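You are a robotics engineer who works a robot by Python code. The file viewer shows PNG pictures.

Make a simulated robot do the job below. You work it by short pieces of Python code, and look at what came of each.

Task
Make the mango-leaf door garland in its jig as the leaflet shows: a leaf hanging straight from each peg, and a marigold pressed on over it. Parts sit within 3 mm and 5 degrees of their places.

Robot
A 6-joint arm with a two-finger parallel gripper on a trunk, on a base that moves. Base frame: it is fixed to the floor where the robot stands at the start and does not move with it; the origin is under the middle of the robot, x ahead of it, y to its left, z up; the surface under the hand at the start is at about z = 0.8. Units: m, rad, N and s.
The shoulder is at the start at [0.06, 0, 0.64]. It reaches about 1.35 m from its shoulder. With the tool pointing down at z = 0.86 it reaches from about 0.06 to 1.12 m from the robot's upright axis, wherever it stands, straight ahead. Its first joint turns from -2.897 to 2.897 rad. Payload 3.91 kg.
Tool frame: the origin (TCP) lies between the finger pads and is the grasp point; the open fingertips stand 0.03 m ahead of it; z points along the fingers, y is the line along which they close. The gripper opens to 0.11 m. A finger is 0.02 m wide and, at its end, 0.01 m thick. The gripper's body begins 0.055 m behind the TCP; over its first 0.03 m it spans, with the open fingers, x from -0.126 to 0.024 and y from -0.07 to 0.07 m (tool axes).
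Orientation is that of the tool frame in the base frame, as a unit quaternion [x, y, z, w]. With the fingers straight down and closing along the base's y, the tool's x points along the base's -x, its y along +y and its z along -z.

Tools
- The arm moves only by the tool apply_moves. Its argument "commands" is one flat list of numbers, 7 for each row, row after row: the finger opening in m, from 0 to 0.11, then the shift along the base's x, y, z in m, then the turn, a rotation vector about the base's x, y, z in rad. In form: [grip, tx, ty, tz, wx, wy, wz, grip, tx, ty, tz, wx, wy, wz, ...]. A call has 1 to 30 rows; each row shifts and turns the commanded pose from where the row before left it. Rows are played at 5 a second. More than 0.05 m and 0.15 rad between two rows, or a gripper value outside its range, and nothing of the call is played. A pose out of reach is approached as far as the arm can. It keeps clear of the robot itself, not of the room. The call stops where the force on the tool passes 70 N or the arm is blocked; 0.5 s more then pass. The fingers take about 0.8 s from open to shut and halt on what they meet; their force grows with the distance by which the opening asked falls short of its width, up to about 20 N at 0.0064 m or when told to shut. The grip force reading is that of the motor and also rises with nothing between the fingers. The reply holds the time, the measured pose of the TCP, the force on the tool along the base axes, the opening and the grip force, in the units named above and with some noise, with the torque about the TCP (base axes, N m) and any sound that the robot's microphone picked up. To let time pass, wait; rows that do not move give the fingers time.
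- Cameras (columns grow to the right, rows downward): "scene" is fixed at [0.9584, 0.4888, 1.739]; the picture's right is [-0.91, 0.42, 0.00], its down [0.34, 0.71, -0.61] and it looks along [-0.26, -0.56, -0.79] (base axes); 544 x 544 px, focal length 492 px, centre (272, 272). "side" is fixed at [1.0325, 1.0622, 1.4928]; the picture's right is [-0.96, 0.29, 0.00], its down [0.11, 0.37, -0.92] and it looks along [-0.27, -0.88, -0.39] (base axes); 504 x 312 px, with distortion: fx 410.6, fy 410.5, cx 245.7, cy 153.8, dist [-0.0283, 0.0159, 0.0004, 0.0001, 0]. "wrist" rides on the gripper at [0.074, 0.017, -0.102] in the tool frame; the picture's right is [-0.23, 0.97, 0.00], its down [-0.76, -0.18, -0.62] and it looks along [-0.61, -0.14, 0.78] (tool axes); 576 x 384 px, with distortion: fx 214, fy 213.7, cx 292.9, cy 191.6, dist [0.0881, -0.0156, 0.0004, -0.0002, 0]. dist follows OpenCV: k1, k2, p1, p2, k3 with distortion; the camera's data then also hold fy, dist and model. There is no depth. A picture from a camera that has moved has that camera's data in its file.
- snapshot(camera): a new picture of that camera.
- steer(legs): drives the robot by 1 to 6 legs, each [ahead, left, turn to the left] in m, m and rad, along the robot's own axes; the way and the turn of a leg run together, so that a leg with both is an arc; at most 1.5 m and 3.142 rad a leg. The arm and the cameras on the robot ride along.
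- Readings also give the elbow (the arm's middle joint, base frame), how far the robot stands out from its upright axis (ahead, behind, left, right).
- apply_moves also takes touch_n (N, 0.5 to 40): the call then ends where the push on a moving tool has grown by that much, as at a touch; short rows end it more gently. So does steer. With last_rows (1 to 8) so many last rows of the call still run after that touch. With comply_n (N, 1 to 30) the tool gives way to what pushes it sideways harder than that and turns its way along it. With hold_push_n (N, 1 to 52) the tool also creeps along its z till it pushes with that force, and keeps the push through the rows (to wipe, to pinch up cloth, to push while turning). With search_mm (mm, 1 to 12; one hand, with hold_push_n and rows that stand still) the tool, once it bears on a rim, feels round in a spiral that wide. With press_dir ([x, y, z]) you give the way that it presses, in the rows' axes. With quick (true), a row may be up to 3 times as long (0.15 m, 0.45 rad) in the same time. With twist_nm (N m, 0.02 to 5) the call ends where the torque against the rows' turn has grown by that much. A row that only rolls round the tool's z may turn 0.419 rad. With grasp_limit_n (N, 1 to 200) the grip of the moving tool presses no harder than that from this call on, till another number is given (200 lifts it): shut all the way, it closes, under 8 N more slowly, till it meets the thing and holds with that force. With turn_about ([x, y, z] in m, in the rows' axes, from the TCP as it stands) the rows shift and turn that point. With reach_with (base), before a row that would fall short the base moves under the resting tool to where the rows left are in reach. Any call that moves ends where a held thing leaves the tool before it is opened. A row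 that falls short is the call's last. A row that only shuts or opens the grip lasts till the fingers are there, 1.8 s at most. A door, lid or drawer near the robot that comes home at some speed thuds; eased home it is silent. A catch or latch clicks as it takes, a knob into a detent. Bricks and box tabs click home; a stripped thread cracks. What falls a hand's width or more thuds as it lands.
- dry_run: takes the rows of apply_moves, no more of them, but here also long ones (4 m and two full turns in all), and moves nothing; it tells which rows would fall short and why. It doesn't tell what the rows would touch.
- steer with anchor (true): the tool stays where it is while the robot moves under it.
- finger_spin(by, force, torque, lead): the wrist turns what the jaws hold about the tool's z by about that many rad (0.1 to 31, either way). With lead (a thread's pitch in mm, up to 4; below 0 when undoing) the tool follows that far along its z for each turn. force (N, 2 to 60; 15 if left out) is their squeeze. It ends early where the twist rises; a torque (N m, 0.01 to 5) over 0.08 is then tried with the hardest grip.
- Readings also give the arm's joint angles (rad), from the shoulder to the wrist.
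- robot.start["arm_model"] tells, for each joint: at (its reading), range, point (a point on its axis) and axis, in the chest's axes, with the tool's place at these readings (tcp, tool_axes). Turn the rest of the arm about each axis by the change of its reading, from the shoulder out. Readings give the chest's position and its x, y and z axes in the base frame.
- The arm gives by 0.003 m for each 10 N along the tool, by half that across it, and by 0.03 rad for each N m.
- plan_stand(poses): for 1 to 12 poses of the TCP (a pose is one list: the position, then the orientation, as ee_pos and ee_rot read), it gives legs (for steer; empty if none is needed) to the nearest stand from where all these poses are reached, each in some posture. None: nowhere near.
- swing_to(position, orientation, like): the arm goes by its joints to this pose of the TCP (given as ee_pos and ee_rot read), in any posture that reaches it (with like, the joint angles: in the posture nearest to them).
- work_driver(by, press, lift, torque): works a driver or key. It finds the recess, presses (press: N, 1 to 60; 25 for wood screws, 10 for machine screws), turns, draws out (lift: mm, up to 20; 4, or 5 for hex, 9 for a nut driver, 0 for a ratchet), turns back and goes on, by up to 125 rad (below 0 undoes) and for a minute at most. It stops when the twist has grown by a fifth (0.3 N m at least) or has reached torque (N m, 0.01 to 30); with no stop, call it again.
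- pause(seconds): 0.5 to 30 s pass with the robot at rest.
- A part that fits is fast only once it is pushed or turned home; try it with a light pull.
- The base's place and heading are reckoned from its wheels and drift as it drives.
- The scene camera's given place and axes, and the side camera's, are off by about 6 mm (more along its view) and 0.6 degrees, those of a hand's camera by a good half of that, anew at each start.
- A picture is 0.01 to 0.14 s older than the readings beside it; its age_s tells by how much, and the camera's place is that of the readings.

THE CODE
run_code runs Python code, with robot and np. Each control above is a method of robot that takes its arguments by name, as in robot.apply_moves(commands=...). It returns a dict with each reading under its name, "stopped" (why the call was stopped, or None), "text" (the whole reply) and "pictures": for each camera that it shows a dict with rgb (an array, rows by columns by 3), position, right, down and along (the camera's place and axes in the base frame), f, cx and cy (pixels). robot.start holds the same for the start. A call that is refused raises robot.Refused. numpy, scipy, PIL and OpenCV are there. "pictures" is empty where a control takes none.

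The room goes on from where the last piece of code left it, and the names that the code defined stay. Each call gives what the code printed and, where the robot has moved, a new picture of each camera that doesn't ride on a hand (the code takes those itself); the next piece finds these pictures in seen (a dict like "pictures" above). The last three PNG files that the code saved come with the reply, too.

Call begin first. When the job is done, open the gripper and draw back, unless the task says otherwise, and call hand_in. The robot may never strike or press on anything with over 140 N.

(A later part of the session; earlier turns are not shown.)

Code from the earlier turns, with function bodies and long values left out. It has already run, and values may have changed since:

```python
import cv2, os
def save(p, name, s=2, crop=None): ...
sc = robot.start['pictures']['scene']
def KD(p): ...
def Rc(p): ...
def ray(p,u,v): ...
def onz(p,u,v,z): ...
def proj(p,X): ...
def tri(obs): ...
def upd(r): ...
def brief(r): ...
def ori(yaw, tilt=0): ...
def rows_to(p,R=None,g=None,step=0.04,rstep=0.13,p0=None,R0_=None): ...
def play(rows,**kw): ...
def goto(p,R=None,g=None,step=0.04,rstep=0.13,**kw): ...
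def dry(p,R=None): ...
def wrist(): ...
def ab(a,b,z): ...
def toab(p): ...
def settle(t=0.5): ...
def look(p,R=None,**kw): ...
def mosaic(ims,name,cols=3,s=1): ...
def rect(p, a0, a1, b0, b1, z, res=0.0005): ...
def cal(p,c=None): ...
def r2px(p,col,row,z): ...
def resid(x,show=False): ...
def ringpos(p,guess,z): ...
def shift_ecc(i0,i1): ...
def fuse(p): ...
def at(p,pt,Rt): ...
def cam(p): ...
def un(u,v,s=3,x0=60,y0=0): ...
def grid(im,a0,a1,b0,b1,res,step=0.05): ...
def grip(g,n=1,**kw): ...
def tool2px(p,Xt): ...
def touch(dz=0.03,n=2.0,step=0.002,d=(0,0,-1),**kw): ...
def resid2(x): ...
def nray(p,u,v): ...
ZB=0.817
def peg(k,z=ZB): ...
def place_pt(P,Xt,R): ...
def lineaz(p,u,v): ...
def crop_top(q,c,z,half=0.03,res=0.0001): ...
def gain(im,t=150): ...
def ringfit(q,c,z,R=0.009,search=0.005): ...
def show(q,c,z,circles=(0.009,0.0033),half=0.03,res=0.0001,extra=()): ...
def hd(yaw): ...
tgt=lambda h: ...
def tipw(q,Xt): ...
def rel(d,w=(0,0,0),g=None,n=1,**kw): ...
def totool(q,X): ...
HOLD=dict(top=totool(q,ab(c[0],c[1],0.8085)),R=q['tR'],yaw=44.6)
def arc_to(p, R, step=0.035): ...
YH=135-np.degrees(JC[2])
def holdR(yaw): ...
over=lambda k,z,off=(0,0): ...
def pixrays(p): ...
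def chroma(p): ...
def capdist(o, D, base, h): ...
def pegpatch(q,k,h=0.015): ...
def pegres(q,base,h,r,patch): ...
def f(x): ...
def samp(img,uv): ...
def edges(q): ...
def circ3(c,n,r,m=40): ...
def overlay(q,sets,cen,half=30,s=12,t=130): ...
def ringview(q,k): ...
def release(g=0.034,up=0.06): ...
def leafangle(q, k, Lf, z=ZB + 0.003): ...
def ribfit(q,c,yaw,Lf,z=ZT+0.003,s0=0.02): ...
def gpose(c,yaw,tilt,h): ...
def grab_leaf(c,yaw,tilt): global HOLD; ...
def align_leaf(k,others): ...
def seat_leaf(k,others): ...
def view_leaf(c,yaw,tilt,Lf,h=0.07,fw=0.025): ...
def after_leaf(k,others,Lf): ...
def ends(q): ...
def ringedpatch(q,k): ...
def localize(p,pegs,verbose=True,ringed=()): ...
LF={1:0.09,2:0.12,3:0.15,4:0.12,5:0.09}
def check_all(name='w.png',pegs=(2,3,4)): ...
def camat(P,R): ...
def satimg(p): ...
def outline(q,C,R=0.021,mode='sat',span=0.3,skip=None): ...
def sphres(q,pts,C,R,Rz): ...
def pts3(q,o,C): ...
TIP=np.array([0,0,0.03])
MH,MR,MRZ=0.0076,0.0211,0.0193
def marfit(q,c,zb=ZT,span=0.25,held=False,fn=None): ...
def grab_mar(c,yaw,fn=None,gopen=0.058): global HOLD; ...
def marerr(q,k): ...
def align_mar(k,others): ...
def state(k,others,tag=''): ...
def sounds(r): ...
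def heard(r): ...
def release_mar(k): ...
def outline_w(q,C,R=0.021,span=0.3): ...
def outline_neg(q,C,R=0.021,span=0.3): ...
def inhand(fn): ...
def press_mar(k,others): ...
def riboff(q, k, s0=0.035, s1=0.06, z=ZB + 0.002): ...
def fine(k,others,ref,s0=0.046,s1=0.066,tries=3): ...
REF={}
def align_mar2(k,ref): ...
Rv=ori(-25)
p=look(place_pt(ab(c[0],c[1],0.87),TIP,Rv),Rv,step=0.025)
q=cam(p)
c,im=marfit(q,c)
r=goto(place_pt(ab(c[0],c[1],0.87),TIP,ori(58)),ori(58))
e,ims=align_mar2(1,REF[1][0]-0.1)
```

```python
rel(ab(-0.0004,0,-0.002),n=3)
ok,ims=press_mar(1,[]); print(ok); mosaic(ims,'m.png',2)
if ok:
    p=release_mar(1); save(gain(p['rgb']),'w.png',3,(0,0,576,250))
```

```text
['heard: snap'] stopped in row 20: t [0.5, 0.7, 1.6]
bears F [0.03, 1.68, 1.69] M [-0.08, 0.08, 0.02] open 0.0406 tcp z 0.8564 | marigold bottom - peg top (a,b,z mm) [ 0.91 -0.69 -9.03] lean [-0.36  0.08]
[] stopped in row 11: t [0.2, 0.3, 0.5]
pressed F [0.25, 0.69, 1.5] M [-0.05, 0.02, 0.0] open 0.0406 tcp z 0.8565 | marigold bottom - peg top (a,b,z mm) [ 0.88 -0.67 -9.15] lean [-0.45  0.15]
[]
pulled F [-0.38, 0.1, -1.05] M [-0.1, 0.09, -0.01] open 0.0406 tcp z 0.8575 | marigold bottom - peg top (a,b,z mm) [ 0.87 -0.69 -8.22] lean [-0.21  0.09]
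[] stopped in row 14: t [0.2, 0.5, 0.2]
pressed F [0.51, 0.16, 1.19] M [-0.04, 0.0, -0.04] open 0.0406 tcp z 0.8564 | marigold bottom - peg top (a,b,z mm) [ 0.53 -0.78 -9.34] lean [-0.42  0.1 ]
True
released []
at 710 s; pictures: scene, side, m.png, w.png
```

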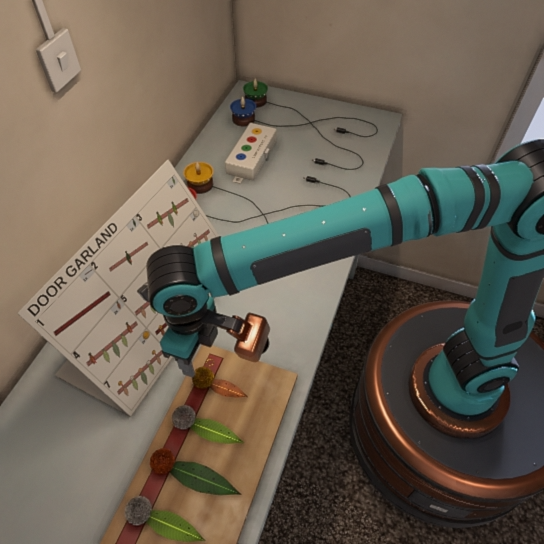

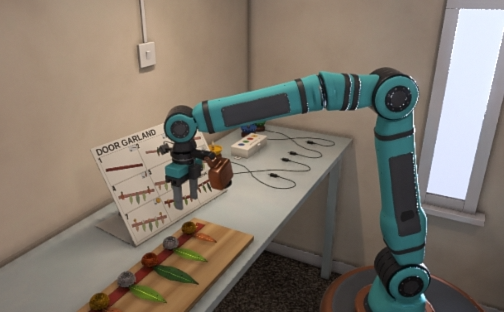

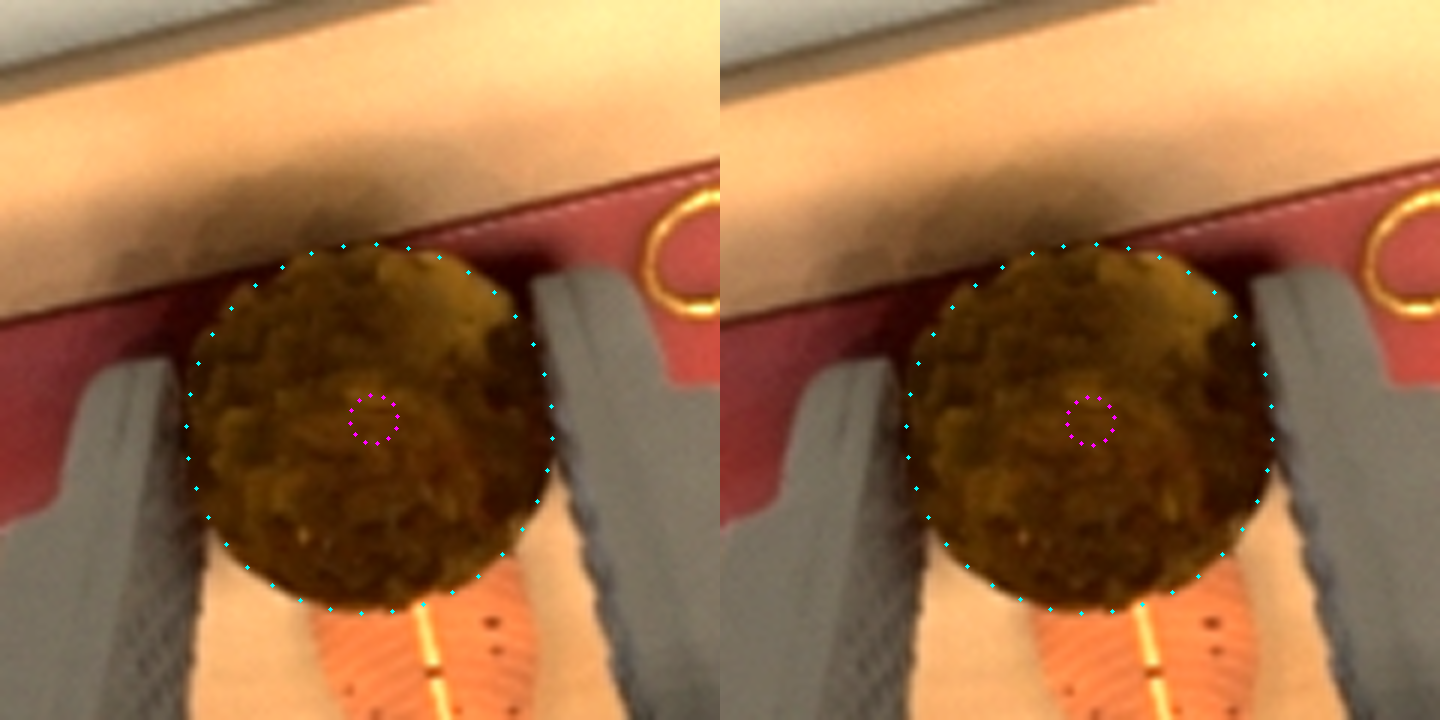

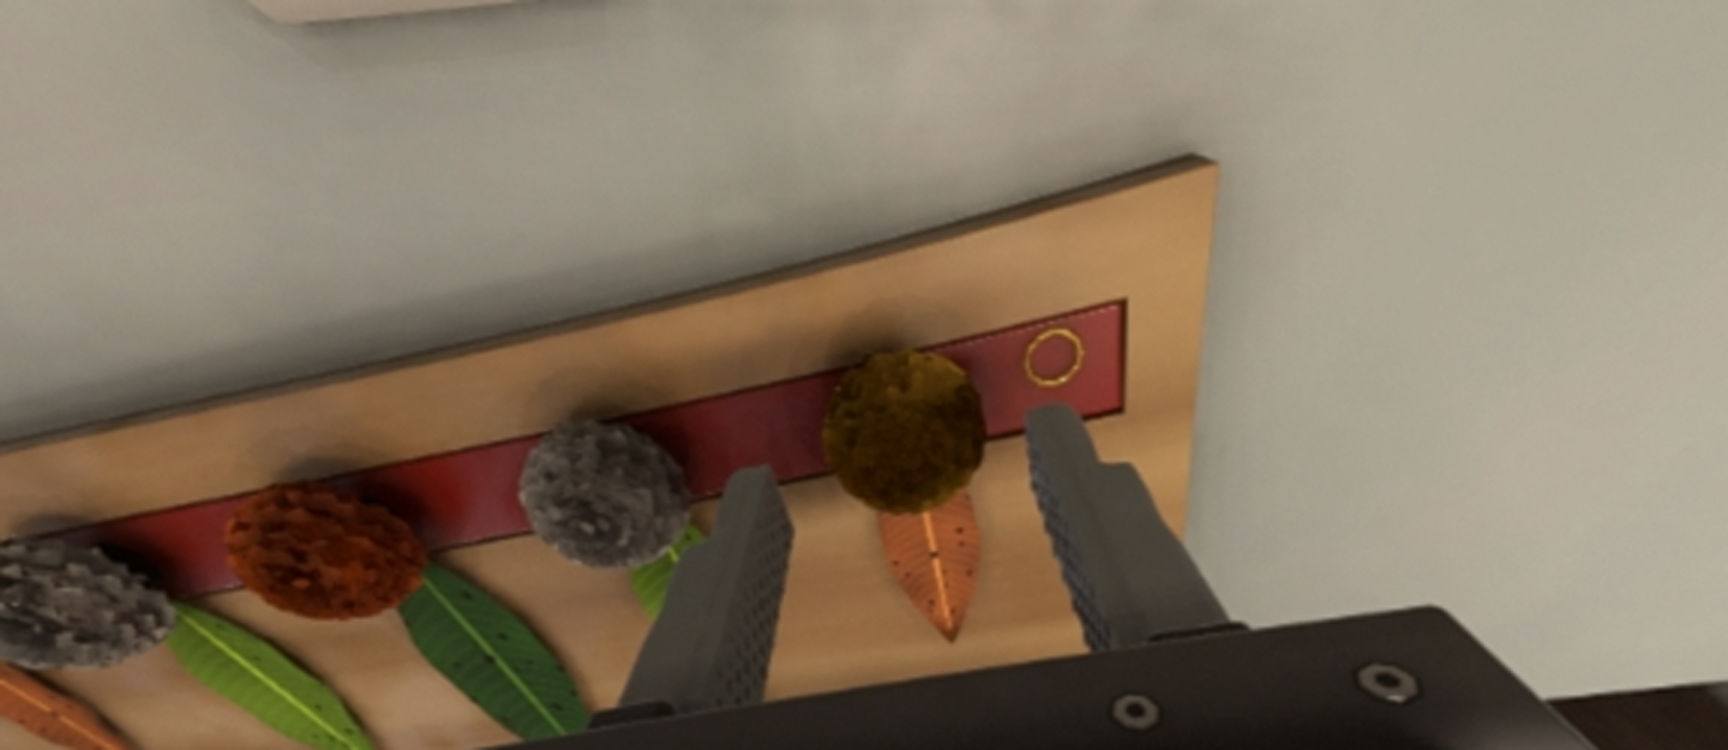

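```python
grip(0.11); Rv=ori(135,-10)
goto(ab(0.70,0.56,1.0),Rv); p=look(place_pt(ab(0.8366,0.555,0.99),TIP,Rv),Rv); q=localize(p,[])
for k in range(1,6):
    y,o,n=ribfit(q,toab(peg(k))[:2],YH,LF[k]-0.012,z=ZB+0.003,s0=0.035); print(k,'leaf angle off',round(y-YH,2),'deg; offset mm',round(o*1000,2),n)
bx=(0.60,1.08,0.42,0.64); a_=grid(rect(q,*bx,ZB+0.003,0.0004),*bx,0.0004)
b_=np.ascontiguousarray(rect(q,0.60,1.08,0.56,0.64,ZB+0.008+MH,0.0004))
for k in range(1,6):
    for X in circ3(peg(k),[0,0,1],MR,24):
        t=toab(X); cv2.circle(b_,(int(round((1.08-t[0])/0.0004)),int(round((0.64-t[1])/0.0004))),1,(0,255,255),-1)
save(np.vstack([a_,b_]),'w.png',1)
goto(ab(0.86,0.50,1.0),ori(45,0)); goto(ab(0.86,0.48,1.0),ori(-45,0))
Rv=ori(-45,25); p=look(place_pt(ab(0.85,0.50,0.89),TIP,Rv),Rv,step=0.025); q=localize(p,[])
im=np.ascontiguousarray(cv2.resize(gain(p['rgb'][:250]),None,fx=3,fy=3,interpolation=cv2.INTER_CUBIC))
for k in range(1,6):
    Cc=peg(k,ZB+0.008+MH); X=circ3(Cc,Cc-q['position'],MR,30); X[:,2]=Cc[2]+(X[:,2]-Cc[2])*MRZ/MR
    for u,v in proj(q,X[X[:,2]>Cc[2]-0.002]): cv2.circle(im,(int(u*3+1),int(v*3+1)),2,(0,255,255),-1)
save(im,'w2.png',1)
goto(ab(0.80,0.46,1.08),ori(-45,0)); r=goto(ab(0.50,0.30,1.15),ori(-45,0)); r=settle(1.0); brief(r)
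s1=robot.snapshot(camera='scene')['pictures']['scene']
mosaic([sc['rgb'][:,:420],s1['rgb'][:,:420]],'m.png',2,2)
```

```text
loc d [ 0.27 -0.24  0.54] [ 0.4 -0.3 -1.1] edges 43 10 pegs [] [] rms 0.33
1 leaf angle off -1.06 deg; offset mm -0.94 22
2 leaf angle off -0.33 deg; offset mm -1.36 37
3 leaf angle off -0.23 deg; offset mm 0.0 52
4 leaf angle off -0.28 deg; offset mm 0.09 37
5 leaf angle off -0.91 deg; offset mm 0.72 22
loc d [-0.8  -0.67 -0.04] [-0.8  0.1 -1.1] edges 36 10 pegs [] [] rms 0.93
pos [0.5676, 0.1416, 1.1496] rot [0.383, 0.924, 0.0, 0.0] F [0.6, 0.2, -0.2] open 0.11 gf 0.0 stop None
at 728 s; pictures: scene, side, w.png, w2.png, m.png
```

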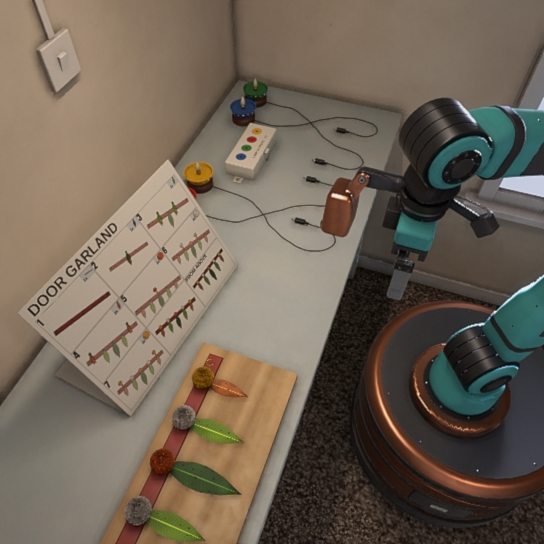

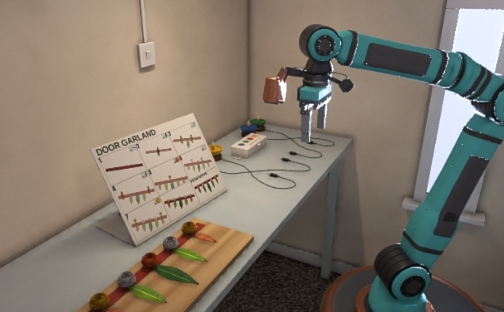

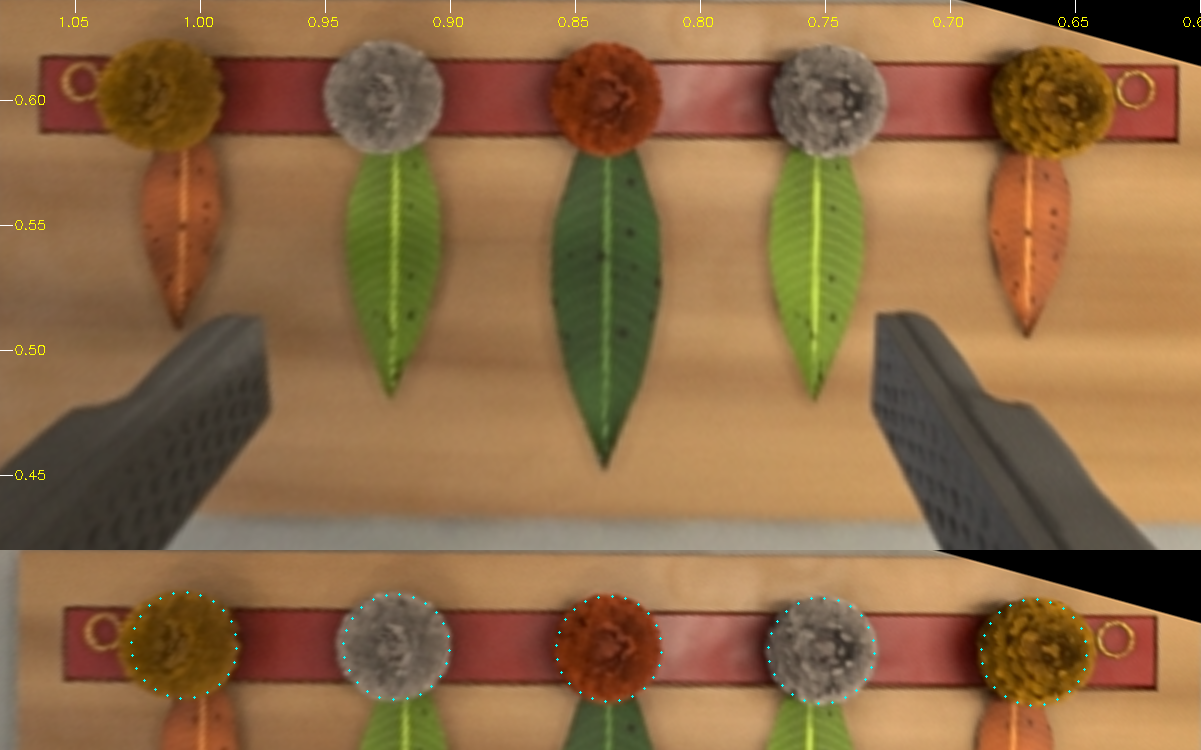

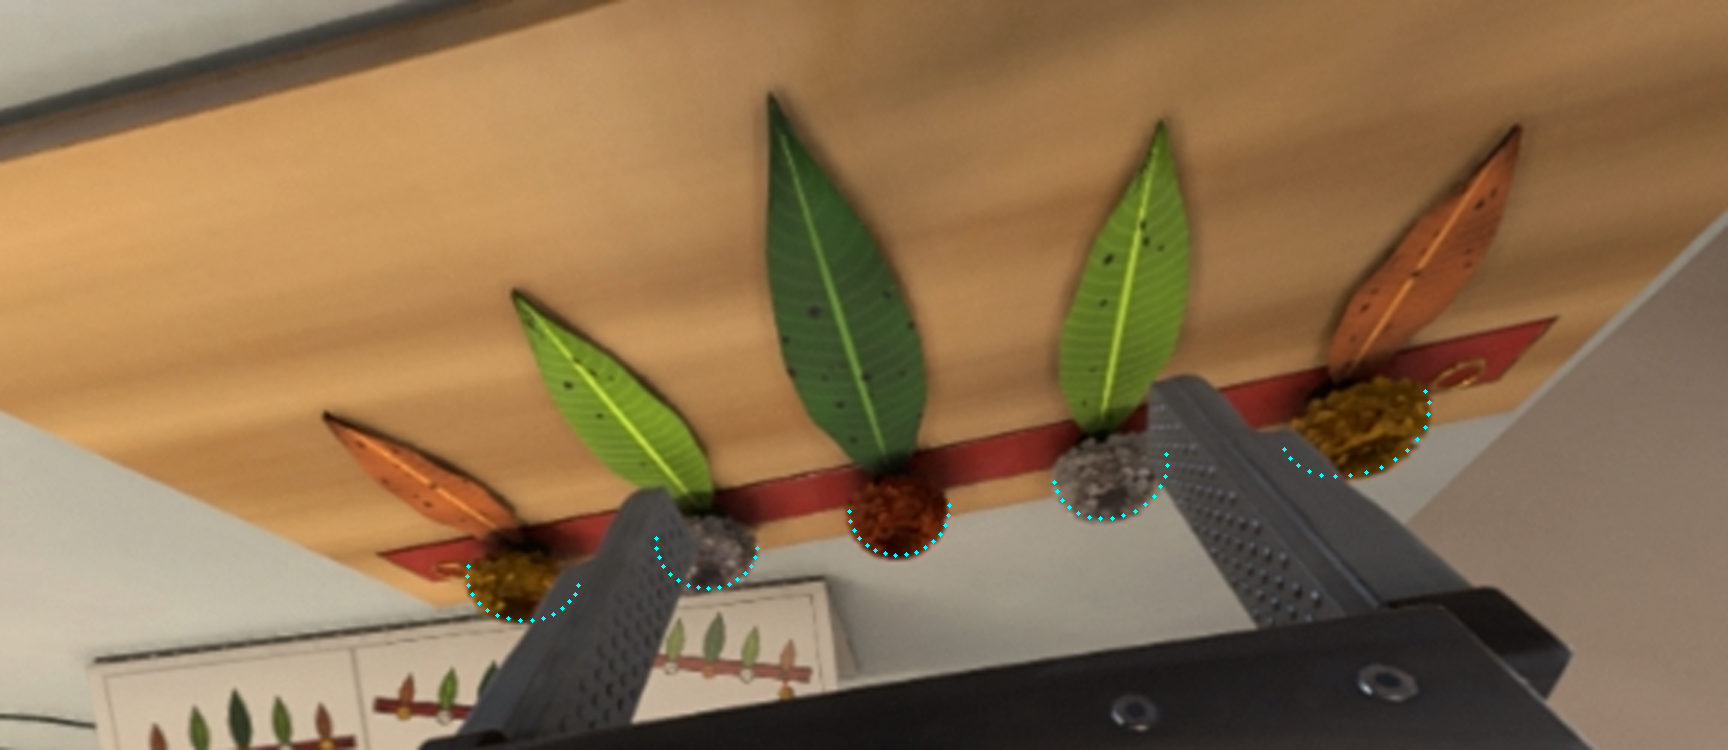

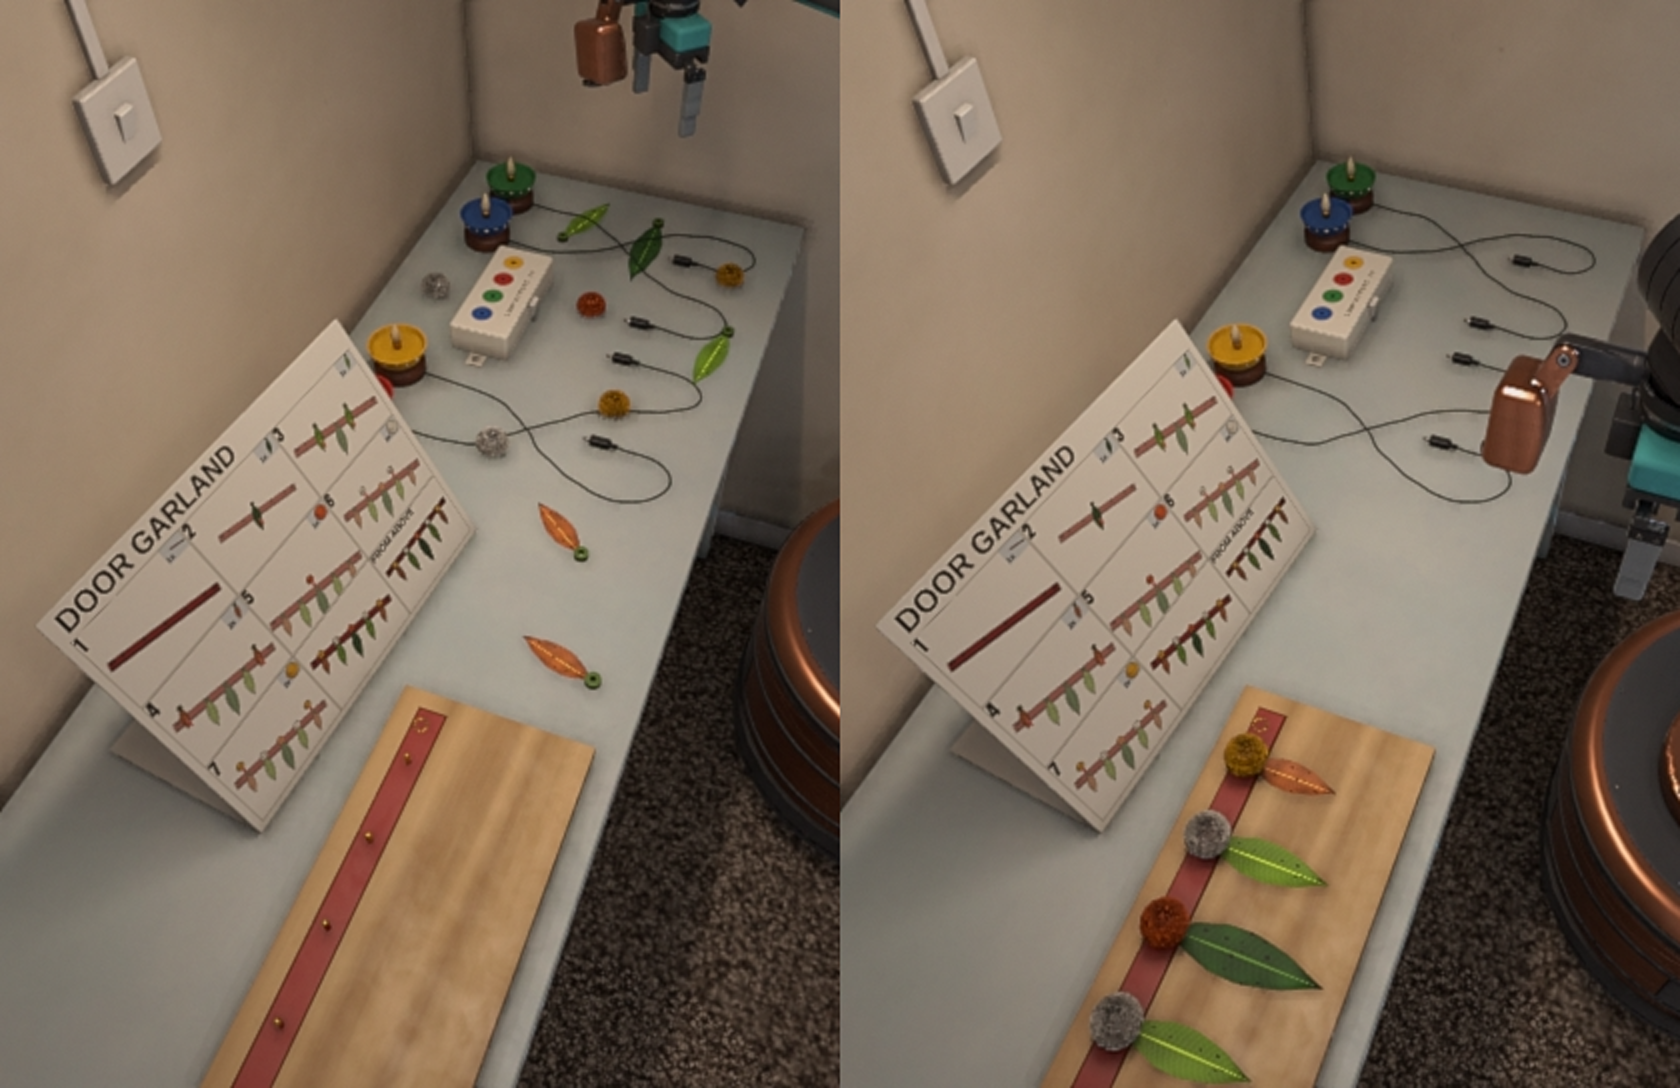

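Request:
hand_in()

```text
Handed in.
```

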